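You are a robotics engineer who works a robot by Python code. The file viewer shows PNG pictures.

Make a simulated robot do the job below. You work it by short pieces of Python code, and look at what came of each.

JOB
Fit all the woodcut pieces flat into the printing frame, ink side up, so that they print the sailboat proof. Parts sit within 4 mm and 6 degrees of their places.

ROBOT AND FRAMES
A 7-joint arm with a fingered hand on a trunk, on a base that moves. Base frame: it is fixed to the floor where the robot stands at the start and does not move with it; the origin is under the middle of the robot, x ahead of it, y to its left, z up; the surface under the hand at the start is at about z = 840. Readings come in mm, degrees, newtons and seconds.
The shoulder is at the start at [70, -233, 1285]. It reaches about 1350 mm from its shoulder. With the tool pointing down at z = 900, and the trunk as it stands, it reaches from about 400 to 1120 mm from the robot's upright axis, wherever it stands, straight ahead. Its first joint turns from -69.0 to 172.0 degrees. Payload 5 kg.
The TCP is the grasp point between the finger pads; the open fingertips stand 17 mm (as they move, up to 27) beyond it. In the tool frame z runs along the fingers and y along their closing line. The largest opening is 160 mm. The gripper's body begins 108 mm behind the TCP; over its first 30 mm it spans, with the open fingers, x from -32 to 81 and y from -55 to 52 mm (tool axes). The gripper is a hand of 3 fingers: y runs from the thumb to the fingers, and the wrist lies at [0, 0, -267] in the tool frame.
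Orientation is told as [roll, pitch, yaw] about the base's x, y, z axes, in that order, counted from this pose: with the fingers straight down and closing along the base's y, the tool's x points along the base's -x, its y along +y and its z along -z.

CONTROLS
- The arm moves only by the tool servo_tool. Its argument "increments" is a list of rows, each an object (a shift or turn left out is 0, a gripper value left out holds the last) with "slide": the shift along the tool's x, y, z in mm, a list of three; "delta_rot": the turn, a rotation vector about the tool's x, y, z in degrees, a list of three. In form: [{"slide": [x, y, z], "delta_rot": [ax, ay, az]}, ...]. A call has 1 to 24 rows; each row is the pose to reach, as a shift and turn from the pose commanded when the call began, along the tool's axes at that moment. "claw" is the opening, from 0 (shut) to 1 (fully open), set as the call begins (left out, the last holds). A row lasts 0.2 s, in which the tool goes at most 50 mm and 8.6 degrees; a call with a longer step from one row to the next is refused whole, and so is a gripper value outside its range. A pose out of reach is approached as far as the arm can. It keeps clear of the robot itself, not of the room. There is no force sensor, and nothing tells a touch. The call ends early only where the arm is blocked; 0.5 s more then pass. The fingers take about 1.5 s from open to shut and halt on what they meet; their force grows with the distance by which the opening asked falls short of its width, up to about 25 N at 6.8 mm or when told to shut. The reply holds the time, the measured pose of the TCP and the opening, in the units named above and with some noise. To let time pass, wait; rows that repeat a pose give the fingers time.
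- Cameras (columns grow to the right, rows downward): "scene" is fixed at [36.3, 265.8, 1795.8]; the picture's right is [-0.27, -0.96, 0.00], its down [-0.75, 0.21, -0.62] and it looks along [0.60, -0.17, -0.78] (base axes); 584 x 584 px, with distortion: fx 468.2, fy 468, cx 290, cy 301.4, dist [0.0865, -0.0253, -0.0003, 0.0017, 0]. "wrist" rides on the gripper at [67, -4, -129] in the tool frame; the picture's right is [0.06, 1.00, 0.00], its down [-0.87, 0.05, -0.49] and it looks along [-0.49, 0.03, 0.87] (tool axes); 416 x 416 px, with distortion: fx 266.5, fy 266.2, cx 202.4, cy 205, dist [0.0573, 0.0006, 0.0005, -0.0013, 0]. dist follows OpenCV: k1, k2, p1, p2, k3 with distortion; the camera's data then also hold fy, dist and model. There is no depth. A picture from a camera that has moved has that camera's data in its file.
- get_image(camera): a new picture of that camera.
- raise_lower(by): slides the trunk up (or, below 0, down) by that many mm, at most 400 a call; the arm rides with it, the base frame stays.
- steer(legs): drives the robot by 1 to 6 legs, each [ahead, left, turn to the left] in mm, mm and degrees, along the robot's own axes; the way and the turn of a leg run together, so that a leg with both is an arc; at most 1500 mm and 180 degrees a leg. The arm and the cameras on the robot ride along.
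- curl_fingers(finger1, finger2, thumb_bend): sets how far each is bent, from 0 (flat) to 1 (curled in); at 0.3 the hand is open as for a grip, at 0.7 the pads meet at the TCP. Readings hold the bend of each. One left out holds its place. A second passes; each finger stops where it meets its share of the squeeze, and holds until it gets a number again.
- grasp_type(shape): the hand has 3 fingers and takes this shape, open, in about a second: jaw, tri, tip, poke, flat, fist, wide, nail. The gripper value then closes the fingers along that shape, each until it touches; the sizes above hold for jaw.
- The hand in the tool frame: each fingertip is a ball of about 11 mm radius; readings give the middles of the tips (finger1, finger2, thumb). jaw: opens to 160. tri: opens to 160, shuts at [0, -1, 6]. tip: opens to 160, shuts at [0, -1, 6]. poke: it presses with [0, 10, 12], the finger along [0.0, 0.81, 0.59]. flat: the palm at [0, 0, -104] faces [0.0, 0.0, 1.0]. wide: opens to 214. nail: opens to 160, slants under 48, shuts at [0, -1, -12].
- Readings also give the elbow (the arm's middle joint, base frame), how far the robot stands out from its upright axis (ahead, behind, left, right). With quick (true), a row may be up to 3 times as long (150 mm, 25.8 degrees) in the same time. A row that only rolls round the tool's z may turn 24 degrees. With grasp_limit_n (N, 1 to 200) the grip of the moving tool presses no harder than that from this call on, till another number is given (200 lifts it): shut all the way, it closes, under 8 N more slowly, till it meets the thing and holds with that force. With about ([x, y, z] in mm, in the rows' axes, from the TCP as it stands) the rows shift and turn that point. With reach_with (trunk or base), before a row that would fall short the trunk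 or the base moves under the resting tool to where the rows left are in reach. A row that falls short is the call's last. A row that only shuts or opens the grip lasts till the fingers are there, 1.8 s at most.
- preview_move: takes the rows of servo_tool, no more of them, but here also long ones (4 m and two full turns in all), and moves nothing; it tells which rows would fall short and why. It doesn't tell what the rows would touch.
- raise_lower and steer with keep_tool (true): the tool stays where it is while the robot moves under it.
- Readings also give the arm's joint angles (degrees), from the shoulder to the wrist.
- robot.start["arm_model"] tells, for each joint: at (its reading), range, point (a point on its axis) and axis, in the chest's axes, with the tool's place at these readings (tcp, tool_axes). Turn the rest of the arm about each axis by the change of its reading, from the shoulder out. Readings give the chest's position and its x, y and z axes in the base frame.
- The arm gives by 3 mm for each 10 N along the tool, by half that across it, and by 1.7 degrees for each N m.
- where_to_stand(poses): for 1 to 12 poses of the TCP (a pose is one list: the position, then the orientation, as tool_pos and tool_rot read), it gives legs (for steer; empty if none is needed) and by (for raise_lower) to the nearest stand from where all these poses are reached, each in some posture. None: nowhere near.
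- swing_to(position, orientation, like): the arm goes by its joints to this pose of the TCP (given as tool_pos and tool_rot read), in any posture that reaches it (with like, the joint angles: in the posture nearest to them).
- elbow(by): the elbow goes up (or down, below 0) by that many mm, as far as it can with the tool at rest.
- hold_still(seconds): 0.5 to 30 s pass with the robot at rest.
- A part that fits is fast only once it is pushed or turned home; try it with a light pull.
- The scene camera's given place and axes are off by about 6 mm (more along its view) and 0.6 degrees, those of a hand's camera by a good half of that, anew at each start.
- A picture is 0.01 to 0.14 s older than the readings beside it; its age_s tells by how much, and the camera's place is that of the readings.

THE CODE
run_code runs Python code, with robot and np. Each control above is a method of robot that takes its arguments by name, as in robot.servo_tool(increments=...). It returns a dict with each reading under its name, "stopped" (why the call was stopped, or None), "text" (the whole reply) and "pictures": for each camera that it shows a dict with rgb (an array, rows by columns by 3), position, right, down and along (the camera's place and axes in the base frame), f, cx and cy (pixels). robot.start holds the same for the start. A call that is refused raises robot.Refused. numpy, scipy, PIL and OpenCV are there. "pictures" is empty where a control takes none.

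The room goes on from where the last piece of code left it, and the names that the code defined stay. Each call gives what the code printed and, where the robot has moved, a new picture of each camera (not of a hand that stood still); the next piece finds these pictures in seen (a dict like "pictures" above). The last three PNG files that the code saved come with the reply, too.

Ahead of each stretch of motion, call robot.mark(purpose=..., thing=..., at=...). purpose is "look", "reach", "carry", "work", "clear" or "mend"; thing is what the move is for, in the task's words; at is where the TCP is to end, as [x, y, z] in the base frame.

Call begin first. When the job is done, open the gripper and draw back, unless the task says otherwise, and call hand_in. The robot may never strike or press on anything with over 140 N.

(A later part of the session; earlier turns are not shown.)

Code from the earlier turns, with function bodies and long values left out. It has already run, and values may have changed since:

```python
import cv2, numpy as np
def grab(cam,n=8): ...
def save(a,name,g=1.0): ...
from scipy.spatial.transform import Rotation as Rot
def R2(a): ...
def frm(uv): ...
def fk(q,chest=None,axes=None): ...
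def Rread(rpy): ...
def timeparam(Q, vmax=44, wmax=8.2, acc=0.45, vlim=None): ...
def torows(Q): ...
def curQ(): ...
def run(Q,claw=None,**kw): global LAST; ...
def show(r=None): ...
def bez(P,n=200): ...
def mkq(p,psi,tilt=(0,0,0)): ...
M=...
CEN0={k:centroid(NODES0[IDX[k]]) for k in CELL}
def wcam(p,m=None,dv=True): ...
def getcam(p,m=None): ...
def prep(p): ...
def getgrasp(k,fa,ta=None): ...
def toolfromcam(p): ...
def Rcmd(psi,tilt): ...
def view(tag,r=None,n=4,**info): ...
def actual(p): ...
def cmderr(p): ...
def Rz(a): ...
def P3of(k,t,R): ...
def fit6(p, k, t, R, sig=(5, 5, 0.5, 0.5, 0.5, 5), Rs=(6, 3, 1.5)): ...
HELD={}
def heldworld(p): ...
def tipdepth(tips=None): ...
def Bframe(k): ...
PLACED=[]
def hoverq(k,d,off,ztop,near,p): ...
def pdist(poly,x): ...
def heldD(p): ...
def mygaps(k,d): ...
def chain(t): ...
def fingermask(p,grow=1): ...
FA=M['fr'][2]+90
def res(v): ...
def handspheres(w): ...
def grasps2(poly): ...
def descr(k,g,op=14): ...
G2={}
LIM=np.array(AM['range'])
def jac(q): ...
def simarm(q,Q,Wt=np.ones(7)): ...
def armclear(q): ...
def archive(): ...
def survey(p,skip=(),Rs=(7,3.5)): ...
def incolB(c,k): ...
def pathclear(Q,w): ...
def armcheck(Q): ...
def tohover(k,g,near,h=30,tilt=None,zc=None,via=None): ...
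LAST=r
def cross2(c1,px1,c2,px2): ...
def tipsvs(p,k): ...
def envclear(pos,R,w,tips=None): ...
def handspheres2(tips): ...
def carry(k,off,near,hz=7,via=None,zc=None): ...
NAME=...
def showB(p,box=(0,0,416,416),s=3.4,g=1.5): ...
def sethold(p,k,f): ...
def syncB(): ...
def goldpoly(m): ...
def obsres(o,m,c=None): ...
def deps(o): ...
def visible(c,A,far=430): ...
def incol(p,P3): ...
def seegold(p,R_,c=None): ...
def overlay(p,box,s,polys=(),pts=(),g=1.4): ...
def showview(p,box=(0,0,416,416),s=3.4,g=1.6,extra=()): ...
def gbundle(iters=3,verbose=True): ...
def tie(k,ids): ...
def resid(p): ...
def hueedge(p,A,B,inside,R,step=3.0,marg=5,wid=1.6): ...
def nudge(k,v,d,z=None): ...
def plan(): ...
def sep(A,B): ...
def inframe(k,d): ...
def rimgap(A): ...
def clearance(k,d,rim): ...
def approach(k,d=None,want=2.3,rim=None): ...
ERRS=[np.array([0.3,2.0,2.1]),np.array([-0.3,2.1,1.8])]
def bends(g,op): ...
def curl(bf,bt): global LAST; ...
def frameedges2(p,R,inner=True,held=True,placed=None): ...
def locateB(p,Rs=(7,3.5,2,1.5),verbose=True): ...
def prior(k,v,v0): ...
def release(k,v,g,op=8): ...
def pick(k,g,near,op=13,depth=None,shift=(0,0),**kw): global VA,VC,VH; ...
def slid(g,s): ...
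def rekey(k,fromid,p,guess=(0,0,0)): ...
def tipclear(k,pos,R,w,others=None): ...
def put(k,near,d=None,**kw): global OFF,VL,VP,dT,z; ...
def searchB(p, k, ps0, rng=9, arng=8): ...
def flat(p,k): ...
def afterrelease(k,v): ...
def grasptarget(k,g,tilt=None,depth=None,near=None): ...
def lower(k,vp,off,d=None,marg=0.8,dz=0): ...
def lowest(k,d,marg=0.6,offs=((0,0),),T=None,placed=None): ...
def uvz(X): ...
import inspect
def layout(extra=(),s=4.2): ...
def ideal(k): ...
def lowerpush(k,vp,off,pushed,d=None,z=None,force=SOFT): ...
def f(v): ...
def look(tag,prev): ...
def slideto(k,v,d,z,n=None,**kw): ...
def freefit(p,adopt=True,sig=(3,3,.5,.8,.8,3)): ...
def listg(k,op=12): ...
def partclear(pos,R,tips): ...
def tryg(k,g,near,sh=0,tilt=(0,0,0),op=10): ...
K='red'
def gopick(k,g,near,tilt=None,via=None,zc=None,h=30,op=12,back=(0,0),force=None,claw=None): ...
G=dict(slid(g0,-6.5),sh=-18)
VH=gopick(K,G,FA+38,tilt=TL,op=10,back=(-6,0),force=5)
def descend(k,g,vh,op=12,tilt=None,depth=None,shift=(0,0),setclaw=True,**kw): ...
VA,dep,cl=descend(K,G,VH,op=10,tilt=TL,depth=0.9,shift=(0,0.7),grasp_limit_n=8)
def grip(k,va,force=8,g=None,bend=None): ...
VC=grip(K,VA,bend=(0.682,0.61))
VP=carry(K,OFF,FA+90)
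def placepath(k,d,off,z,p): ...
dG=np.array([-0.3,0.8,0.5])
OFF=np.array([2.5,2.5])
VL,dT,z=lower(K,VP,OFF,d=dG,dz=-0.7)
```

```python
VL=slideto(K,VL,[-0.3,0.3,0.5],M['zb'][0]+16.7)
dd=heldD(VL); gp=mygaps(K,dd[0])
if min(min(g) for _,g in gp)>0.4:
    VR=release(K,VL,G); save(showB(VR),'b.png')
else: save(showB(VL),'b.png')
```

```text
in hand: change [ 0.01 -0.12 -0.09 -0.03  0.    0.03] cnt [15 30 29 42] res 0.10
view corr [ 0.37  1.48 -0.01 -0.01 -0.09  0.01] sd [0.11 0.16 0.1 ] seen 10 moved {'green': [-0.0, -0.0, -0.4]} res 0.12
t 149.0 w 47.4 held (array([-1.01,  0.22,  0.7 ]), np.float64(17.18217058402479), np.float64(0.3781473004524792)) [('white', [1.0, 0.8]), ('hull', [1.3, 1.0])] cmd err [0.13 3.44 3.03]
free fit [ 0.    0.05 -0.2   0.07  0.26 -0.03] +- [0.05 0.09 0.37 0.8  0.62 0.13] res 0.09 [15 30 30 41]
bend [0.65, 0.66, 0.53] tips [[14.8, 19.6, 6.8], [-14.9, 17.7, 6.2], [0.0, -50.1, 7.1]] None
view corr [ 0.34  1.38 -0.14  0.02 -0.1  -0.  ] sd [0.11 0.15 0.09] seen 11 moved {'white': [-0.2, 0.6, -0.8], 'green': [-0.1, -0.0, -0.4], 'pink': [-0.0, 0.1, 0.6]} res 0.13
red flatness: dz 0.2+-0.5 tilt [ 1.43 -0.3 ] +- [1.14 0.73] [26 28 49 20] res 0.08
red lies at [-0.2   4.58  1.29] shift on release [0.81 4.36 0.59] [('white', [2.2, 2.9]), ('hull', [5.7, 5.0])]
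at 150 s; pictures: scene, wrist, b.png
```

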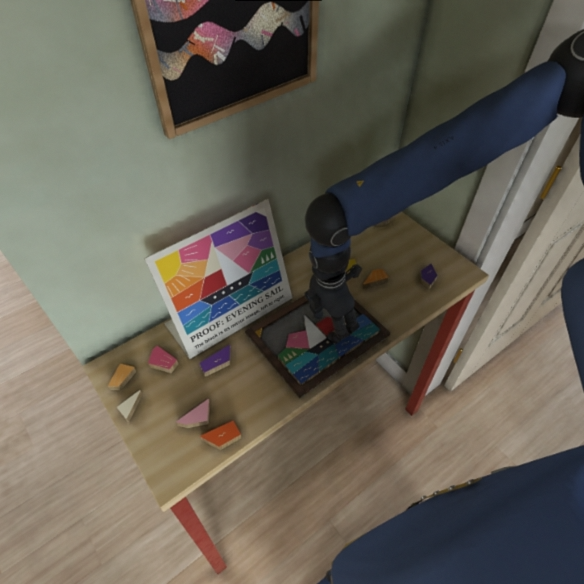

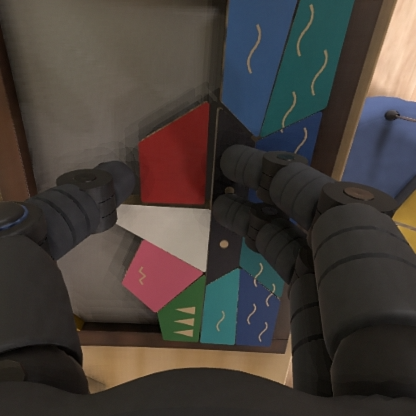

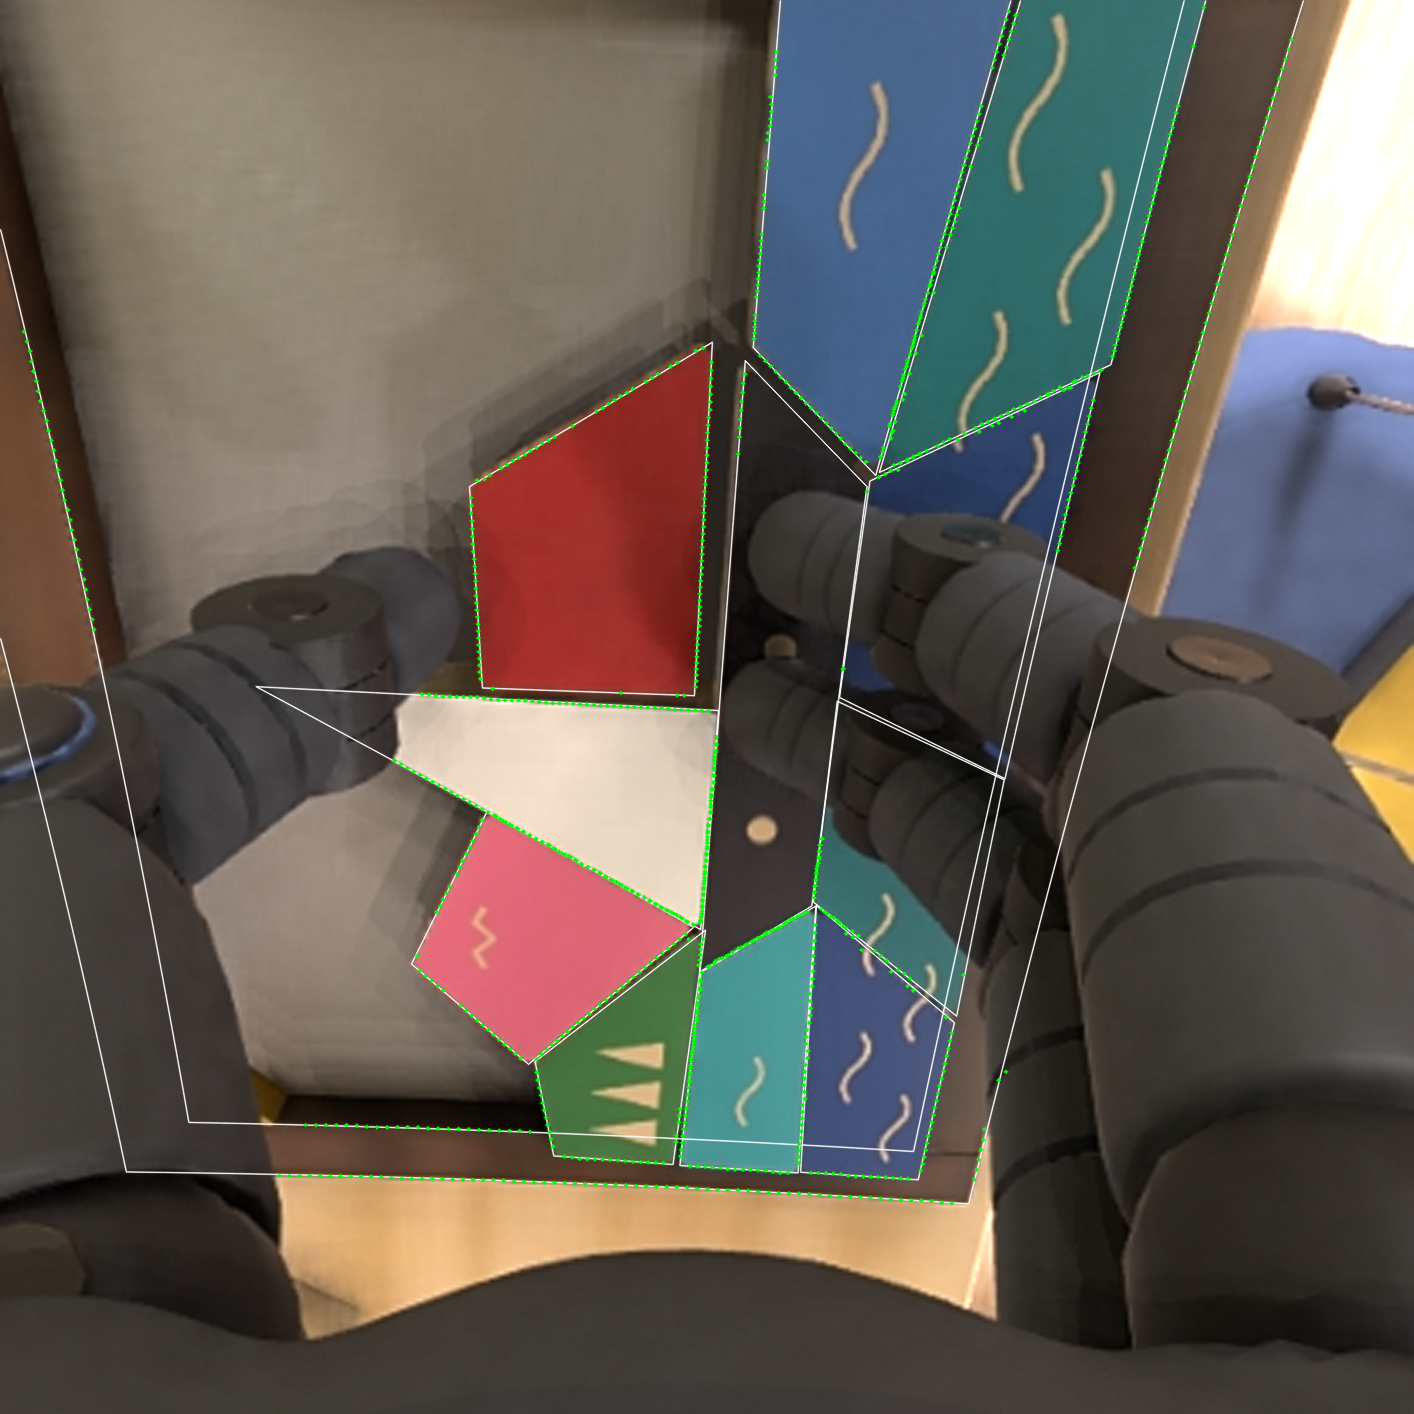

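```python
for k in ['cream','redor','lpink','lorange','orange']:
    listg(k); print()
```

```text
P  cream    F j2-m1 T m1-m3 s 2 a [0 0] at 31 m 8.0 w 27 | pick 129 (94.8, 'stand') (22.7, 'lorange') | place 212 (62.1, 'stand')
P  cream    F m1-m3 T j2-m1 s -3 a [0 0] at 31 m 8.3 w 26 | pick -82 (96.6, 'back') (6.1, 'lorange') | place 0 (71.2, 'stand')
0 cream    F m3-j2/m1-m3 T j2-m1 s 6 a [ 52. -39.] at 7 m 8.4 w 23 | pick -43 (110.9, 'back') (21.7, 'lorange') | place 39 (77.7, 'stand') slack 0
1 cream    F m3-j2/m1-m3 T j2-m1 s 6 a [ 49. -42.] at 10 m 9.6 w 23 | pick -40 (112.6, 'back') (23.0, 'lorange') | place 42 (75.4, 'stand') slack 0
2 cream    F m3-j2/m1-m3 T j2-m1 s 5 a [ 46. -45.] at 13 m 10.8 w 23 | pick -37 (114.5, 'back') (24.4, 'lorange') | place 45 (73.0, 'stand') slack 0
3 cream    F m3-j2/m1-m3 T j2-m1 s 5 a [ 43. -48.] at 16 m 9.9 w 23 | pick -34 (116.4, 'back') (25.5, 'lorange') | place 48 (70.0, 'stand') slack 0
4 cream    F m3-j2/m1-m3 T j2-m1 s 4 a [ 40. -51.] at 19 m 8.7 w 24 | pick -31 (118.4, 'back') (26.7, 'lorange') | place 51 (66.7, 'stand') slack 0

P  redor    F l2-j2 T h1-l3 s 0 a [0 0] at 4 m 14.2 w 38 | pick 260 (150.1, 'stand') (-4.8, 'lpink') | place -94 (96.3, 'stand')
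P  redor    F h1-l3 T l2-j2 s 6 a [0 0] at 4 m 8.1 w 38 | pick 84 (147.6, 'stand') (9.3, 'lpink') | place 90 (104.4, 'stand')
P  redor    F l3-l2 T j2-h1 s -2 a [0 0] at 32 m 2.7 w 62 | pick 174 (167.2, 'stand') (43.4, 'lpink') | place 180 (112.1, 'stand')
0 redor    F h1-l3/j2-h1 T l2-j2 s -4 a [ 36. -22.] at -32 m 7.7 w 40 | pick 48 (156.1, 'stand') (21.9, 'lpink') | place 54 (125.0, 'stand') slack 0
1 redor    F h1-l3/j2-h1 T l2-j2 s -4 a [ 33. -25.] at -29 m 9.4 w 39 | pick 51 (154.3, 'stand') (19.6, 'lpink') | place 57 (122.8, 'stand') slack 0
2 redor    F h1-l3/j2-h1 T l2-j2 s -5 a [ 30. -28.] at -26 m 11.0 w 38 | pick 54 (152.7, 'stand') (17.4, 'lpink') | place 60 (120.7, 'stand') slack 0
3 redor    F h1-l3/j2-h1 T l2-j2 s -5 a [ 27. -31.] at -23 m 10.2 w 37 | pick 57 (151.3, 'stand') (15.3, 'lpink') | place 63 (118.0, 'stand') slack 0
4 redor    F h1-l3/j2-h1 T l2-j2 s -5 a [ 24. -34.] at -20 m 8.6 w 36 | pick 60 (150.1, 'stand') (13.3, 'lpink') | place 66 (115.1, 'stand') slack 0
5 redor    F h1-l3/j2-h1 T l2-j2 s -5 a [ 21. -37.] at -17 m 6.9 w 36 | pick 63 (149.1, 'stand') (11.3, 'lpink') | place 69 (112.3, 'stand') slack 0
6 redor    F h1-l3/j2-h1 T l2-j2 s -5 a [ 18. -40.] at -14 m 5.1 w 36 | pick 66 (148.3, 'stand') (9.3, 'lpink') | place 72 (109.7, 'stand') slack 0
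7 redor    F h1-l3/j2-h1 T l2-j2 s -5 a [ 15. -43.] at -11 m 3.3 w 36 | pick 69 (147.7, 'stand') (7.3, 'lpink') | place 75 (107.1, 'stand') slack 0

P  lpink    F m2-k1 T k2-k3 s 2 a [0 0] at 29 m 7.9 w 36 | pick -87 (92.3, 'stand') (-3.7, 'redor') | place -83 (36.0, 'stand')
P  lpink    F k2-k3 T m2-k1 s -0 a [0 0] at 29 m 6.7 w 36 | pick 63 (87.0, 'stand') (-3.8, 'redor') | place 67 (36.7, 'stand')
0 lpink    F k3-m2/k2-k3 T m2-k1 s 6 a [ 50. -32.] at 2 m 7.1 w 32 | pick 95 (94.0, 'stand') (-2.9, 'redor') | place 99 (34.7, 'stand') slack 0
1 lpink    F k3-m2/k2-k3 T m2-k1 s 6 a [ 47. -35.] at 5 m 8.4 w 32 | pick 98 (96.1, 'stand') (-3.0, 'redor') | place 102 (35.2, 'stand') slack 0
2 lpink    F k3-m2/k2-k3 T m2-k1 s 5 a [ 44. -38.] at 8 m 9.7 w 32 | pick 101 (98.5, 'stand') (-3.1, 'redor') | place 105 (35.8, 'stand') slack 0
3 lpink    F k3-m2/k2-k3 T m2-k1 s 4 a [ 41. -41.] at 11 m 10.9 w 32 | pick 104 (101.0, 'stand') (-3.1, 'redor') | place 108 (36.6, 'stand') slack 0
4 lpink    F k3-m2/k2-k3 T m2-k1 s 4 a [ 38. -44.] at 14 m 9.7 w 33 | pick 107 (103.7, 'stand') (-3.2, 'redor') | place 111 (37.6, 'stand') slack 0
5 lpink    F k3-m2/k2-k3 T m2-k1 s 3 a [ 35. -47.] at 17 m 8.4 w 34 | pick 110 (106.6, 'stand') (-3.2, 'redor') | place 114 (38.7, 'stand') slack 0
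6 lpink    F k3-m2/k2-k3 T m2-k1 s 2 a [ 32. -50.] at 20 m 7.1 w 35 | pick 113 (109.6, 'stand') (-3.2, 'redor') | place 117 (40.0, 'stand') slack 0

P  lorange  F s1-j1 T j2-s2 s 0 a [0 0] at 14 m 9.6 w 30 | pick 116 (22.8, 'back') (7.3, 'cream') | place -70 (42.9, 'stand')
P  lorange  F j2-s2 T s1-j1 s 0 a [0 0] at 14 m 10.7 w 30 | pick -50 (25.2, 'back') (20.5, 'cream') | place 124 (43.8, 'stand')
P  lorange  F j1-j2 T s2-s1 s -4 a [0 0] at 15 m 2.9 w 55 | pick 218 (29.3, 'back') (16.3, 'magenta') | place 32 (87.4, 'stand')
0 lorange  F j2-s2/j1-j2 T s1-j1 s -8 a [ 46. -46.] at -32 m 10.8 w 33 | pick -96 (17.6, 'back') (14.1, 'cream') | place 78 (49.4, 'stand') slack 0
1 lorange  F j2-s2/j1-j2 T s1-j1 s -9 a [ 43. -49.] at -29 m 9.7 w 31 | pick -93 (17.8, 'back') (14.7, 'cream') | place 81 (47.1, 'stand') slack 0

P  orange   F j2-l2 T l1-s2 s 8 a [0 0] at 6 m 5.8 w 35 | pick 72 (149.2, 'back') (30.1, 'yellow') | place 86 (86.9, 'stand')
0 orange   F s2-j2/l1-s2 T j2-l2 s -8 a [ 33. -11.] at 4 m 4.0 w 33 | pick 257 (150.0, 'back') (14.2, 'yellow') | place -90 (75.7, 'stand') slack 0
1 orange   F s2-j2/l1-s2 T j2-l2 s -7 a [ 30. -14.] at 7 m 6.2 w 32 | pick 260 (150.3, 'back') (12.2, 'yellow') | place -87 (73.9, 'stand') slack 0
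2 orange   F s2-j2/l1-s2 T j2-l2 s -7 a [ 27. -17.] at 10 m 8.4 w 32 | pick -97 (150.7, 'back') (10.2, 'yellow') | place -84 (72.5, 'stand') slack 0
3 orange   F s2-j2/l1-s2 T j2-l2 s -6 a [ 24. -20.] at 13 m 10.5 w 32 | pick -94 (151.2, 'back') (8.4, 'yellow') | place -81 (71.3, 'stand') slack 0
4 orange   F s2-j2/l1-s2 T j2-l2 s -6 a [ 21. -23.] at 16 m 11.4 w 33 | pick -91 (151.9, 'back') (6.7, 'yellow') | place -78 (70.4, 'stand') slack 0
5 orange   F s2-j2/l1-s2 T j2-l2 s -5 a [ 18. -26.] at 19 m 9.2 w 33 | pick -88 (151.9, 'back') (5.1, 'yellow') | place -75 (69.8, 'stand') slack 0
6 orange   F s2-j2/l1-s2 T j2-l2 s -4 a [ 15. -29.] at 22 m 7.1 w 34 | pick -85 (151.4, 'back') (3.7, 'yellow') | place -72 (69.6, 'stand') slack 0
7 orange   F s2-j2/l1-s2 T j2-l2 s -4 a [ 12. -32.] at 25 m 4.9 w 34 | pick -82 (151.0, 'back') (2.1, 'yellow') | place -69 (69.7, 'stand') slack 0
8 orange   F l2-l1/j2-l2 T s2-j2 s 10 a [ 51. -43.] at 6 m 6.4 w 35 | pick 116 (150.7, 'back') (7.4, 'yellow') | place 129 (67.4, 'stand') slack 0
9 orange   F l2-l1/j2-l2 T s2-j2 s 9 a [ 48. -46.] at 9 m 8.7 w 35 | pick 119 (152.4, 'back') (5.9, 'yellow') | place 132 (68.1, 'stand') slack 0
10 orange   F l2-l1/j2-l2 T s2-j2 s 8 a [ 45. -49.] at 12 m 10.2 w 35 | pick 122 (154.2, 'back') (4.4, 'yellow') | place 135 (69.1, 'stand') slack 0
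at 150 s; pictures: none, as the robot has not moved
```

```python
for k in ['purple2','dpurple','purple1','magenta','yellow']:
    listg(k); print()
```

```text
back') (99, None) | place -24 (68.8, 'stand') slack 0
16 purple2  F k4-k2/r2-k4 T k1-r1 s -8 a [26. -7.] at 3 m 3.5 w 38 | pick 68 (-9.5, 'back') (99, None) | place 108 (50.9, 'stand') slack 0
17 purple2  F k4-k2/r2-k4 T k1-r1 s -7 a [ 23. -10.] at 6 m 6.3 w 37 | pick 71 (-10.5, 'back') (99, None) | place 111 (51.5, 'stand') slack 0
18 purple2  F k4-k2/r2-k4 T k1-r1 s -5 a [ 20. -13.] at 9 m 8.5 w 37 | pick 74 (-11.3, 'back') (99, None) | place 114 (52.1, 'stand') slack 0
19 purple2  F k4-k2/r2-k4 T k1-r1 s -4 a [ 17. -16.] at 12 m 8.0 w 37 | pick 77 (-11.9, 'back') (99, None) | place 117 (52.9, 'stand') slack 0
20 purple2  F k4-k2/r2-k4 T k1-r1 s -3 a [ 14. -19.] at 15 m 7.5 w 37 | pick 80 (-12.4, 'back') (99, None) | place 120 (53.9, 'stand') slack 0
21 purple2  F k4-k2/r2-k4 T k1-r1 s -2 a [ 11. -22.] at 18 m 7.0 w 38 | pick 83 (-12.7, 'back') (99, None) | place 123 (55.0, 'stand') slack 0
22 purple2  F k4-k2/r2-k4 T k1-r1 s -1 a [  8. -25.] at 21 m 4.9 w 38 | pick 86 (-12.9, 'back') (99, None) | place 126 (56.2, 'stand') slack 0
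23 purple2  F k2-k1/k4-k2 T r1-r2 s 7 a [ 47. -43.] at -3 m 4.2 w 45 | pick 137 (-8.5, 'back') (99, None) | place 177 (56.8, 'stand') slack 0

P  dpurple  F k1-t3 T c1-c2 s 14 a [0 0] at 16 m 6.4 w 37 | pick 154 (67.2, 'casing') (52.3, 'orange') | place 151 (15.8, 'stand')
P  dpurple  F t3-c1 T r1-k1 s -12 a [0 0] at 14 m 3.3 w 40 | pick -87 (89.2, 'casing') (71.0, 'orange') | place -90 (5.7, 'stand')
P  dpurple  F r1-k1 T c1-c2 s -12 a [0 0] at 30 m 5.2 w 38 | pick 107 (82.5, 'casing') (58.2, 'orange') | place 104 (11.6, 'stand')
0 dpurple  F c1-c2/t3-c1 T r1-k1 s -4 a [ 32. -12.] at -3 m 4.9 w 38 | pick -75 (96.3, 'casing') (56.1, 'orange') | place -78 (7.0, 'stand') slack 0
1 dpurple  F c1-c2/t3-c1 T r1-k1 s -4 a [ 29. -15.] at 0 m 4.7 w 38 | pick -72 (96.7, 'casing') (54.0, 'orange') | place -75 (7.3, 'stand') slack 0
2 dpurple  F c1-c2/t3-c1 T r1-k1 s -3 a [ 26. -18.] at 3 m 3.6 w 38 | pick -69 (97.0, 'casing') (51.9, 'orange') | place -72 (7.7, 'stand') slack 0
3 dpurple  F c2-r1/c1-c2 T k1-t3 s 7 a [ 24. -22.] at 5 m 4.0 w 39 | pick -21 (76.7, 'casing') (42.6, 'orange') | place -24 (34.9, 'stand') slack 0
4 dpurple  F c2-r1/c1-c2 T k1-t3 s 7 a [ 21. -25.] at 8 m 5.4 w 39 | pick -18 (75.6, 'casing') (42.7, 'orange') | place -21 (37.1, 'stand') slack 0
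5 dpurple  F c2-r1/c1-c2 T k1-t3 s 8 a [ 18. -28.] at 11 m 6.8 w 39 | pick -15 (74.7, 'casing') (43.1, 'orange') | place -18 (39.0, 'stand') slack 0
6 dpurple  F c2-r1/c1-c2 T k1-t3 s 8 a [ 15. -31.] at 14 m 6.3 w 40 | pick -12 (73.8, 'casing') (43.6, 'orange') | place -15 (40.5, 'stand') slack 0
7 dpurple  F c2-r1/c1-c2 T k1-t3 s 8 a [ 12. -34.] at 17 m 4.2 w 41 | pick -9 (73.1, 'casing') (44.5, 'orange') | place -12 (42.1, 'stand') slack 0
8 dpurple  F k1-t3/r1-k1 T c1-c2 s -1 a [ 31. -15.] at -14 m 4.2 w 37 | pick 123 (79.5, 'casing') (57.2, 'orange') | place 120 (14.2, 'stand') slack 0
9 dpurple  F k1-t3/r1-k1 T c1-c2 s -1 a [ 28. -18.] at -11 m 5.5 w 37 | pick 126 (81.0, 'casing') (56.1, 'orange') | place 123 (15.7, 'stand') slack 0
10 dpurple  F k1-t3/r1-k1 T c1-c2 s -0 a [ 25. -21.] at -8 m 6.7 w 36 | pick 129 (82.7, 'casing') (55.2, 'orange') | place 126 (17.3, 'stand') slack 0
11 dpurple  F k1-t3/r1-k1 T c1-c2 s 0 a [ 22. -24.] at -5 m 8.0 w 36 | pick 132 (84.5, 'casing') (54.4, 'orange') | place 129 (19.1, 'stand') slack 0
12 dpurple  F k1-t3/r1-k1 T c1-c2 s 1 a [ 19. -27.] at -2 m 9.1 w 36 | pick 135 (82.5, 'casing') (53.6, 'orange') | place 132 (20.9, 'stand') slack 0
13 dpurple  F k1-t3/r1-k1 T c1-c2 s 1 a [ 16. -30.] at 1 m 7.0 w 37 | pick 138 (80.4, 'casing') (52.9, 'orange') | place 135 (22.9, 'stand') slack 0
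14 dpurple  F k1-t3/r1-k1 T c1-c2 s 2 a [ 13. -33.] at 4 m 4.9 w 37 | pick 141 (78.6, 'casing') (52.3, 'orange') | place 138 (25.0, 'stand') slack 0

P  purple1  F t2-t3 T k1-m2 s 0 a [0 0] at 7 m 9.2 w 34 | pick 84 (-7.7, 'stand') (39.2, 'lpink') | place -90 (3.4, 'stand')
P  purple1  F k1-m2 T t2-t3 s 0 a [0 0] at 7 m 20.7 w 34 | pick -90 (-5.9, 'stand') (47.3, 'magenta') | place 97 (1.9, 'stand')
0 purple1  F t3-k1/t2-t3 T k1-m2 s 13 a [ 43. -18.] at 11 m 4.5 w 32 | pick 102 (-9.0, 'stand') (65.1, 'lpink') | place -72 (5.7, 'stand') slack 0
1 purple1  F t3-k1/t2-t3 T k1-m2 s 12 a [ 40. -21.] at 14 m 6.2 w 32 | pick 105 (-8.5, 'stand') (65.3, 'magenta') | place -69 (6.3, 'stand') slack 0
2 purple1  F t3-k1/t2-t3 T k1-m2 s 12 a [ 37. -24.] at 17 m 7.9 w 32 | pick 108 (-8.0, 'stand') (63.2, 'magenta') | place -66 (7.1, 'stand') slack 0
3 purple1  F t3-k1/t2-t3 T k1-m2 s 12 a [ 34. -27.] at 20 m 9.5 w 33 | pick 111 (-7.3, 'stand') (61.0, 'magenta') | place -63 (8.0, 'stand') slack 0
4 purple1  F t3-k1/t2-t3 T k1-m2 s 12 a [ 31. -30.] at 23 m 11.1 w 33 | pick 114 (-6.4, 'stand') (58.8, 'magenta') | place -60 (9.0, 'stand') slack 0
5 purple1  F t3-k1/t2-t3 T k1-m2 s 11 a [ 28. -33.] at 26 m 10.0 w 34 | pick 117 (-5.4, 'stand') (56.6, 'magenta') | place -57 (10.2, 'stand') slack 0
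6 purple1  F t3-k1/t2-t3 T k1-m2 s 11 a [ 25. -36.] at 29 m 8.4 w 35 | pick 120 (-4.3, 'stand') (54.3, 'magenta') | place -54 (11.5, 'stand') slack 0

P  magenta  F t1-t2 T j1-s1 s 0 a [0 0] at 20 m 12.0 w 41 | pick 196 (-15.8, 'stand') (21.9, 'lorange') | place -90 (6.6, 'stand')
P  magenta  F j1-s1 T t1-t2 s 0 a [0 0] at 20 m 8.0 w 41 | pick 36 (-18.7, 'stand') (19.8, 'cream') | place 110 (6.4, 'stand')
0 magenta  F t2-m1/t1-t2 T j1-s1 s 14 a [ 51. -39.] at 19 m 5.1 w 43 | pick 235 (-2.7, 'stand') (27.8, 'cream') | place -51 (15.0, 'stand') slack 0
1 magenta  F t2-m1/t1-t2 T j1-s1 s 13 a [ 48. -42.] at 22 m 3.9 w 44 | pick 238 (-0.8, 'stand') (28.7, 'cream') | place -48 (16.3, 'stand') slack 0
2 magenta  F j1-s1/m1-j1 T t1-t2 s -3 a [ 50. -29.] at -30 m 6.3 w 44 | pick -14 (-17.1, 'stand') (8.8, 'lorange') | place 60 (35.1, 'stand') slack 0
3 magenta  F j1-s1/m1-j1 T t1-t2 s -4 a [ 47. -32.] at -27 m 7.7 w 43 | pick -11 (-18.1, 'stand') (7.5, 'lorange') | place 63 (32.2, 'stand') slack 0
4 magenta  F j1-s1/m1-j1 T t1-t2 s -4 a [ 44. -35.] at -24 m 9.1 w 42 | pick -8 (-19.0, 'stand') (6.1, 'lorange') | place 66 (29.3, 'stand') slack 0
5 magenta  F j1-s1/m1-j1 T t1-t2 s -5 a [ 41. -38.] at -21 m 10.4 w 40 | pick -5 (-19.2, 'stand') (4.8, 'lorange') | place 69 (26.0, 'stand') slack 0
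6 magenta  F j1-s1/m1-j1 T t1-t2 s -6 a [ 38. -41.] at -18 m 10.3 w 40 | pick -2 (-19.5, 'stand') (3.5, 'lorange') | place 72 (22.4, 'stand') slack 0
7 magenta  F j1-s1/m1-j1 T t1-t2 s -6 a [ 35. -44.] at -15 m 9.0 w 39 | pick 1 (-19.5, 'stand') (2.5, 'lorange') | place 75 (19.0, 'stand') slack 0
8 magenta  F j1-s1/m1-j1 T t1-t2 s -7 a [ 32. -47.] at -12 m 7.7 w 39 | pick 4 (-19.5, 'stand') (1.7, 'lorange') | place 78 (15.8, 'stand') slack 0
9 magenta  F j1-s1/m1-j1 T t1-t2 s -8 a [ 29. -50.] at -9 m 6.3 w 39 | pick 7 (-19.5, 'stand') (1.2, 'lorange') | place 81 (12.9, 'stand') slack 0

P  yellow   F l1-TL T t1-s1 s 1 a [0 0] at 8 m 7.1 w 44 | pick 58 (84.3, 'back') (10.0, 'orange') | place 180 (59.3, 'stand')
P  yellow   F TL-t1 T s2-l1 s 0 a [0 0] at 11 m 6.4 w 45 | pick 148 (78.1, 'back') (5.3, 'orange') | place -90 (51.0, 'stand')
0 yellow   F TL-t1/l1-TL T s1-s2 s 3 a [ 51. -39.] at -9 m 5.5 w 40 | pick 97 (74.9, 'back') (4.9, 'orange') | place 219 (47.0, 'stand') slack 0
1 yellow   F TL-t1/l1-TL T s1-s2 s 2 a [ 48. -42.] at -6 m 8.0 w 39 | pick 100 (75.7, 'back') (5.3, 'orange') | place 222 (47.7, 'stand') slack 0
2 yellow   F TL-t1/l1-TL T s1-s2 s 1 a [ 45. -45.] at -3 m 10.4 w 39 | pick 103 (76.6, 'back') (5.7, 'orange') | place 225 (48.8, 'stand') slack 0
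3 yellow   F TL-t1/l1-TL T s1-s2 s 0 a [ 42. -48.] at 0 m 9.8 w 39 | pick 106 (77.7, 'back') (5.9, 'orange') | place 228 (50.2, 'stand') slack 0
4 yellow   F TL-t1/l1-TL T s1-s2 s -1 a [ 39. -51.] at 3 m 8.6 w 39 | pick 109 (79.0, 'back') (6.2, 'orange') | place 231 (51.9, 'stand') slack 0
5 yellow   F s1-s2/t1-s1 T l1-TL s -7 a [ 30. -10.] at 18 m 3.7 w 44 | pick 256 (80.4, 'back') (9.4, 'orange') | place 18 (57.0, 'stand') slack 8
at 150 s; pictures: none, as the robot has not moved
```

```python
K='cream'; G=G2[K][0]
VH=gopick(K,G,FA-43,via=R2(FA-90)@[0,-50]); save(showview(VH),'a.png')
```

```text
19 rows; clear (97.6, 'stand') phi -43 (96, 'back')
Traceback (most recent call last):
  File "code102", line 2, in <module>
    VH=gopick(K,G,FA-43,via=R2(FA-90)@[0,-50]); save(showview(VH),'a.png')
  File "code94", line 7, in gopick
    tx=robot.preview_move(increments=torows(Q))['text']; assert tx.startswith('every row'),tx
                                                                ~~~~~~~~~~~~~^^^^^^^^^^^^^
AssertionError: would fall short: row 17, 18, 19 (row 17: joint 2, 5 at its end (1 is at the shoulder); short by 12.0 mm and 3.0 degrees; no clear posture reaches the last pose from here; it does with the base 71.0 mm ahead and 71.0 to the left; it does with the tool turned by [14.0, 6.0, 0.0] degrees about the base axes; with reach_with the robot looks for a place from which the rows are in reach)
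fingertips at the last pose, as now bent (base frame): [[550.0, 523.0, 886.0], [577.0, 510.0, 886.0], [538.0, 452.0, 886.0]]
at 150 s; pictures: scene, wrist
```

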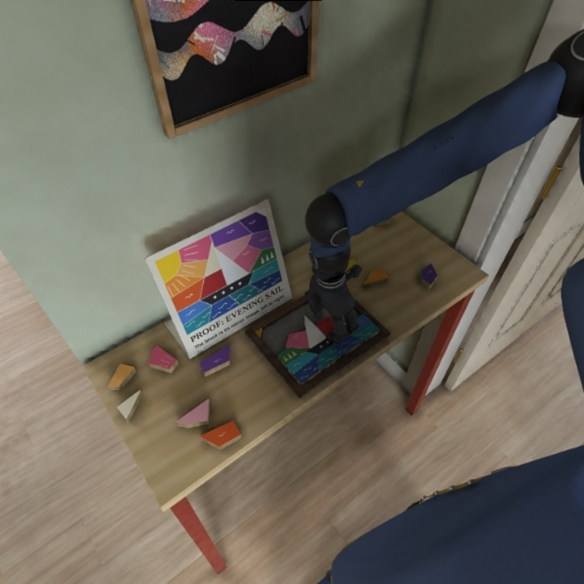

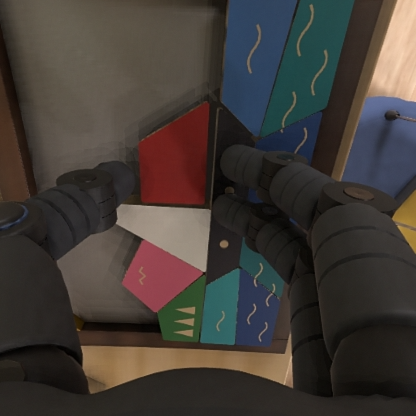

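```python
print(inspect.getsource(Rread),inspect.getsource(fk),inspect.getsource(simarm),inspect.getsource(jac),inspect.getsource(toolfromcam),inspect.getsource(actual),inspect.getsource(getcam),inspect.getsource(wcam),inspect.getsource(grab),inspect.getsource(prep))
print(LIM,robot.start['arm_model'])
PL=[('cream',G2['cream'][0],-43,39),('redor',getgrasp('redor','h1 l3'),84,90),('purple2',G2['purple2'][18],74,114),('lpink',G2['lpink'][1],98,102),('orange',getgrasp('orange','j2 l2'),72,86),('lorange',getgrasp('lorange','j2 s2'),-50,124),('dpurple',G2['dpurple'][12],135,132),('purple1',getgrasp('purple1','k1 m2'),-90,97),('magenta',getgrasp('magenta','j1 s1'),36,110),('yellow',getgrasp('yellow','l1 TL'),58,180)]
poses=[]
for k,g,a,b in PL:
    pos,R,psi=grasptarget(k,g,near=FA+a); poses.append([*pos.round(0).tolist(),0,0,round((psi+180)%360-180)]); print(k,poses[-1])
print(robot.where_to_stand(poses=poses)['text'])
```

```text
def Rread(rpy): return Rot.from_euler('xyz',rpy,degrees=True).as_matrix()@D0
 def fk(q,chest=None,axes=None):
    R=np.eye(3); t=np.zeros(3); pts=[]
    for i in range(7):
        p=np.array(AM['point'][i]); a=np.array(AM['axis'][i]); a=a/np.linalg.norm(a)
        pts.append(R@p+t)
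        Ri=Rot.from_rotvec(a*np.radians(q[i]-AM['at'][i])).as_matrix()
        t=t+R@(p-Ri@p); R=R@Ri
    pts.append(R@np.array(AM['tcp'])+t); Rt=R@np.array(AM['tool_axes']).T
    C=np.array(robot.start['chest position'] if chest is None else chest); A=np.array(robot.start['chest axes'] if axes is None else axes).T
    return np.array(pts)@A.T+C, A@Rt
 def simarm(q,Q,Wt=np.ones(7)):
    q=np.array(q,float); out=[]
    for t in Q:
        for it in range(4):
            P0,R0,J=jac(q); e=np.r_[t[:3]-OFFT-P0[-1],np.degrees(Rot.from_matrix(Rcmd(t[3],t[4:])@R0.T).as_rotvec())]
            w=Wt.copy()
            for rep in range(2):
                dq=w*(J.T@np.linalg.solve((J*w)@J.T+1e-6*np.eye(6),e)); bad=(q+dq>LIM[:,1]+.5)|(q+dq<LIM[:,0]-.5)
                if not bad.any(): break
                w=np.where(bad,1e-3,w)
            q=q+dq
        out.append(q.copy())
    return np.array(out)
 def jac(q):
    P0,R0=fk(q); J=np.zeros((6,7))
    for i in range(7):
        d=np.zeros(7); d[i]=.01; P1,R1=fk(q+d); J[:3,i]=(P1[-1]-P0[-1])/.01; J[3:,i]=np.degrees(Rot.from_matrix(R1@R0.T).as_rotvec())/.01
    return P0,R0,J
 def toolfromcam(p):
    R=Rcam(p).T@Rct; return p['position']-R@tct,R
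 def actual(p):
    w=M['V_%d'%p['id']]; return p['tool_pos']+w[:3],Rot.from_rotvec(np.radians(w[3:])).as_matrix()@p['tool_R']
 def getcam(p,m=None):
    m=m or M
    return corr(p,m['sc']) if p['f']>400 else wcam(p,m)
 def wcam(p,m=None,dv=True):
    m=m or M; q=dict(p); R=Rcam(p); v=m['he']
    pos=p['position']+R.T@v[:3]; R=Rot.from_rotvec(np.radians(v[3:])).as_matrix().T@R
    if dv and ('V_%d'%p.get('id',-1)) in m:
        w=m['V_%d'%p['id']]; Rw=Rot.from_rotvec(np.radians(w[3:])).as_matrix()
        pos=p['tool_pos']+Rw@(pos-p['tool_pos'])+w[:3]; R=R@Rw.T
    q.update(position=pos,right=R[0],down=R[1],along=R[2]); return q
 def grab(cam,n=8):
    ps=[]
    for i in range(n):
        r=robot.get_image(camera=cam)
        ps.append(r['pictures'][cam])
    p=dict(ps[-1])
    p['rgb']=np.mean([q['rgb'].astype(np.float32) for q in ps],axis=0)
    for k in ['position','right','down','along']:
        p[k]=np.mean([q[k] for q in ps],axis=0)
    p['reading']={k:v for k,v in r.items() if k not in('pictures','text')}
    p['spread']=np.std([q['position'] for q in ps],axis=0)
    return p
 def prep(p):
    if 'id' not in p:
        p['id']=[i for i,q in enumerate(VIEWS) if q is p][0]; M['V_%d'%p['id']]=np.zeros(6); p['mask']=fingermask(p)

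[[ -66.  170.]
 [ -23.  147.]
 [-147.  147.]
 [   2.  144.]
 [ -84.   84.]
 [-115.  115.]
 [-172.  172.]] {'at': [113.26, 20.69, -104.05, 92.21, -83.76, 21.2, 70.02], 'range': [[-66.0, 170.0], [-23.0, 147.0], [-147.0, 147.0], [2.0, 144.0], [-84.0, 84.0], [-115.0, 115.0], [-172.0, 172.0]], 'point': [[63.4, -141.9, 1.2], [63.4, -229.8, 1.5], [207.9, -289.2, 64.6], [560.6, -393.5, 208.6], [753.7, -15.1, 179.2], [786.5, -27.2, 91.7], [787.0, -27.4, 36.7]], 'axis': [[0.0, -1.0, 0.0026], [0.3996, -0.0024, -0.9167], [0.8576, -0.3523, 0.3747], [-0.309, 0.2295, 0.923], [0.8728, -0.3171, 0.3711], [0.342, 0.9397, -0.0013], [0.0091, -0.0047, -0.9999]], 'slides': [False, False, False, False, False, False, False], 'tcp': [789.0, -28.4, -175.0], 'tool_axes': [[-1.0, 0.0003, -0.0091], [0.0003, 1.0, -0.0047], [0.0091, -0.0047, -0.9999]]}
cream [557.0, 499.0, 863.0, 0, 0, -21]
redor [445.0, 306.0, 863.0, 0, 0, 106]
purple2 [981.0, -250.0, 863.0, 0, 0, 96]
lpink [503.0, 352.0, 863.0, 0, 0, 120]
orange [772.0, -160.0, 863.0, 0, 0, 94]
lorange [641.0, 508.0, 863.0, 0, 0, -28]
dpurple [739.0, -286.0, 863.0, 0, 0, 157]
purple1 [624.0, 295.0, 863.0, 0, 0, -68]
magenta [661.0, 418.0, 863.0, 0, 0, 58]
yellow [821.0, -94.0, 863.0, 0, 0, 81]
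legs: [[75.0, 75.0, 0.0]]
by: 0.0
at 150 s; pictures: scene, wrist
```

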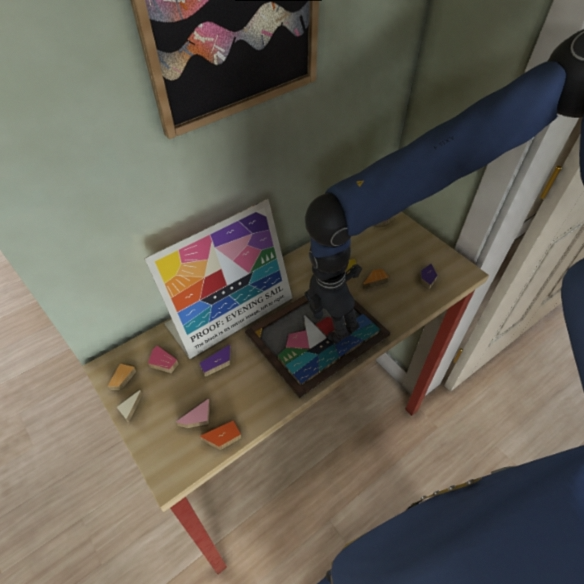

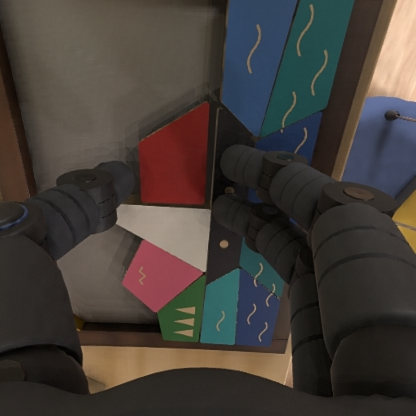

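```python
places=[]
for k,g,a,b in PL: places.append([*frm(CEN0[k]).round(0).tolist(),885,0,0,round((FA+b+180)%360-180)])
for dx,dy in((0,110),(0,150),(0,190),(30,170),(-20,170),(0,230)):
    sh=lambda P_:[[p[0]-dx,p[1]-dy]+p[2:] for p in P_]
    a=robot.where_to_stand(poses=sh(poses)); b=robot.where_to_stand(poses=sh(places))
    out=[]
    for k,g,pa,pb in (PL[0],PL[5],PL[1],PL[2]):
        pos,R,psi=grasptarget(k,g,near=FA+pa); q1=mkq(pos-[dx,dy,0],psi); q0=curQ(); Q=q0+np.linspace(0,1,21)[1:,None]*(q1-q0); Q[:,2]+=30*np.sin(np.linspace(0,np.pi,21)[1:])
        out.append(k+':'+robot.preview_move(increments=torows(Q))['text'].split('\n')[0][:70])
    print(dx,dy,a['legs'],a['by'],b['legs'],b['by'],out)
```

```text
0 110 [[75.0, 0.0, 0.0]] 0.0 [] 0.0 ['cream:every row is in reach', 'lorange:every row is in reach', 'redor:every row is in reach', 'purple2:every row is in reach']
0 150 [[75.0, 0.0, 0.0]] 0.0 [] 0.0 ['cream:every row is in reach', 'lorange:every row is in reach', 'redor:every row is in reach', 'purple2:every row is in reach']
0 190 [[75.0, 0.0, 0.0]] 0.0 [] 0.0 ['cream:every row is in reach', 'lorange:every row is in reach', 'redor:every row is in reach', 'purple2:every row is in reach']
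30 170 [[75.0, 0.0, 0.0]] 0.0 [] 0.0 ['cream:every row is in reach', 'lorange:every row is in reach', 'redor:every row is in reach', 'purple2:every row is in reach']
-20 170 [[75.0, 0.0, 0.0]] 0.0 [] 0.0 ['cream:every row is in reach', 'lorange:every row is in reach', 'redor:every row is in reach', 'purple2:every row is in reach']
0 230 [[75.0, -75.0, 0.0]] 0.0 [] 0.0 ['cream:every row is in reach', 'lorange:every row is in reach', 'redor:every row is in reach', 'purple2:every row is in reach']
at 150 s; pictures: scene, wrist
```

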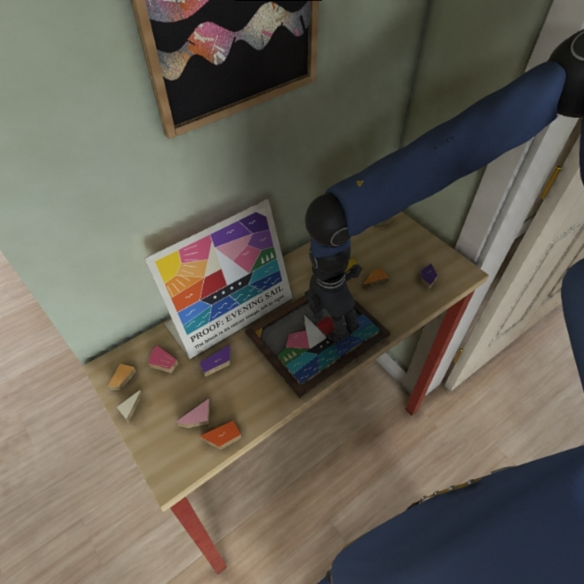

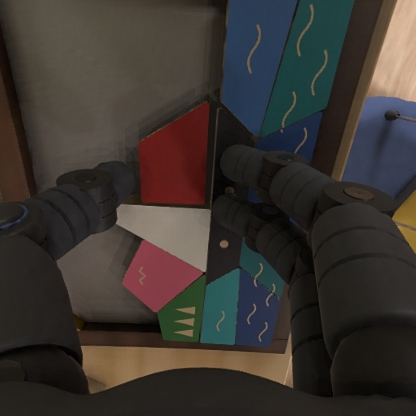

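```python
for dx,dy in((0,150),(40,140),(60,130)):
    print(dx,dy,[(PL[i][0],robot.where_to_stand(poses=[[p[0]-dx,p[1]-dy]+p[2:]])['legs']) for i,p in enumerate(poses)])
    print('  ',robot.where_to_stand(poses=[[p[0]-dx,p[1]-dy]+p[2:] for p in places])['legs'])
    out=[]
    for k,g,pa,pb in PL:
        pos,R,psi=grasptarget(k,g,near=FA+pa); q1=mkq(pos-[dx,dy,0],psi); q0=curQ(); Q=q0+np.linspace(0,1,25)[1:,None]*(q1-q0); Q[:,2]+=30*np.sin(np.linspace(0,np.pi,25)[1:])
        out.append(k+':'+robot.preview_move(increments=torows(Q))['text'].split('\n')[0][:90].replace('every row is in reach','ok'))
    print('  ',out)
```

```text
0 150 [('cream', []), ('redor', []), ('purple2', [[75.0, 0.0, 0.0]]), ('lpink', []), ('orange', []), ('lorange', []), ('dpurple', []), ('purple1', []), ('magenta', []), ('yellow', [])]
   []
   ['cream:ok', 'redor:ok', 'purple2:ok', 'lpink:ok', 'orange:ok', 'lorange:ok', 'dpurple:ok', 'purple1:ok', 'magenta:ok', 'yellow:ok']
40 140 [('cream', []), ('redor', []), ('purple2', [[75.0, 0.0, 0.0]]), ('lpink', []), ('orange', []), ('lorange', []), ('dpurple', []), ('purple1', []), ('magenta', []), ('yellow', [])]
   []
   ['cream:ok', 'redor:ok', 'purple2:ok', 'lpink:ok', 'orange:ok', 'lorange:ok', 'dpurple:ok', 'purple1:ok', 'magenta:ok', 'yellow:ok']
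60 130 [('cream', []), ('redor', []), ('purple2', []), ('lpink', []), ('orange', []), ('lorange', []), ('dpurple', []), ('purple1', []), ('magenta', []), ('yellow', [])]
   []
   ['cream:ok', 'redor:ok', 'purple2:ok', 'lpink:ok', 'orange:ok', 'lorange:ok', 'dpurple:ok', 'purple1:ok', 'magenta:ok', 'yellow:ok']
at 150 s; pictures: scene, wrist
```

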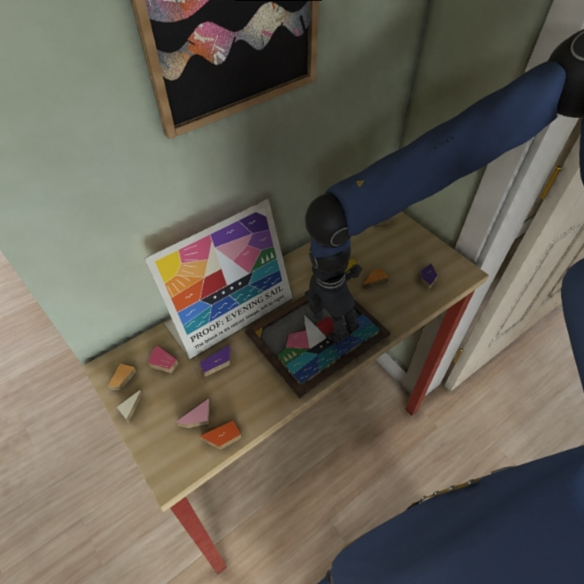

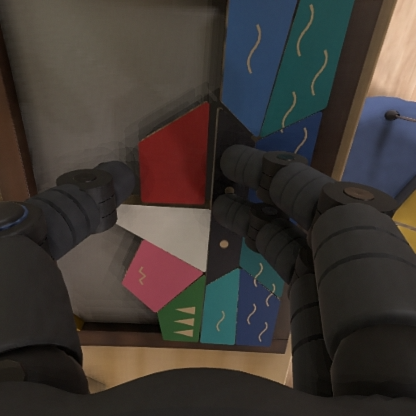

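```python
K='cream'; G=G2[K][0]; pos,R,psi=grasptarget(K,G,near=FA-43)
q0=curQ(); q1=mkq(np.r_[frm([-150,-90]),935],FA+25)
s=np.linspace(0,1,300); sm=lambda x:(lambda x:x*x*(3-2*x))(np.clip(x,0,1))
C=q0+sm((s-0.12)/0.88)[:,None]*(q1-q0); C[:,2]=q0[2]+(q1[2]-q0[2])*np.sin(np.clip(s/0.4,0,1)*np.pi/2)
Q=timeparam(C); tp=np.array(LAST['fingertips'])
print(len(Q),min(envclear(q[:3],Rcmd(q[3],q[4:]),0,tp) for q in Q),envclear(q1[:3]+[60,130,0],Rcmd(q1[3],q1[4:]),0,tp)); tx=robot.preview_move(increments=torows(Q))['text']; assert tx.startswith('every row'),tx
robot.mark(purpose='reach',thing=NAME[K],at=pos.tolist())
r=run(Q); show(); print(r['text']); Vb=view('before drive')
r2=robot.steer(legs=[[60,130,0]]); print(r2['text']); LAST=r2; Va=view('after drive')
print(Va['tool_pos']-Vb['tool_pos'],np.degrees(Rot.from_matrix(Va['tool_R']@Vb['tool_R'].T).as_rotvec()),Vb['tool_pos']-curQ()[:3])
save(showview(Va),'a.png')
```

```text
10 (97.7, 'stand') (102.9, 'stand')
t 152.8 pos [497.3, 154.2, 937.4] err [-2.63  1.97  2.4 ] [-0.14 -0.   -0.3 ] w 56.3 tips [[14.9, 23.0, 7.3], [-15.0, 24.3, 7.9], [0.2, -46.7, 4.6]] 
  q [107.2, 3.3, -104.8, 121.2, -69.7, 7.6, 70.1] elbow uv [ 244.28 -136.56] 1440.3 chest [5.4, -1.7, 1284.0]
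t: 152.8
tool_pos: [497.3, 154.2, 937.4]
tool_rot: [-0.1, 0.1, 46.8]
grip_width: 56.3
shape: fingers
bend: [0.64, 0.63, 0.53]
fingertips: [[14.9, 23.0, 7.3], [-15.0, 24.3, 7.9], [0.2, -46.7, 4.6]]
joint angles: [107.2, 3.3, -104.8, 121.2, -69.7, 7.6, 70.1]
elbow: [605.1, -230.6, 1440.3]
joints allow a turn about the tool's z of: [100.0, -250.0]
trunk travel left (down, up): [-675.0, 265.0]
robot x, y, heading: [0.1, -2.7, -0.0]
stands out: [708.0, 280.0, 280.0, 324.0]
chest position: [5.4, -1.7, 1284.0]
chest axes: [[1.0, -0.0001, -0.0043], [0.0001, 1.0, 0.0012], [0.0043, -0.0012, 1.0]]
t: 154.5
tool_pos: [557.3, 288.0, 938.3]
tool_rot: [0.0, 0.1, 47.2]
grip_width: 55.1
shape: fingers
bend: [0.64, 0.63, 0.53]
fingertips: [[14.9, 23.0, 7.3], [-15.0, 24.3, 7.9], [0.2, -45.8, 5.0]]
joint angles: [107.1, 3.3, -104.8, 121.1, -69.7, 7.7, 69.9]
elbow: [670.4, -92.3, 1441.5]
trunk travel left (down, up): [-675.0, 265.0]
robot x, y, heading: [59.0, 129.1, 0.3]
stands out: [709.0, 280.0, 280.0, 323.0]
chest position: [66.0, 130.8, 1284.2]
chest axes: [[1.0, 0.0034, -0.0047], [-0.0034, 1.0, 0.0007], [0.0047, -0.0007, 1.0]]
[ 58.76 134.89   1.08] [-0.11  0.03  0.31] [-1.19  1.25  1.27]
at 155 s; pictures: scene, wrist, a.png
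```

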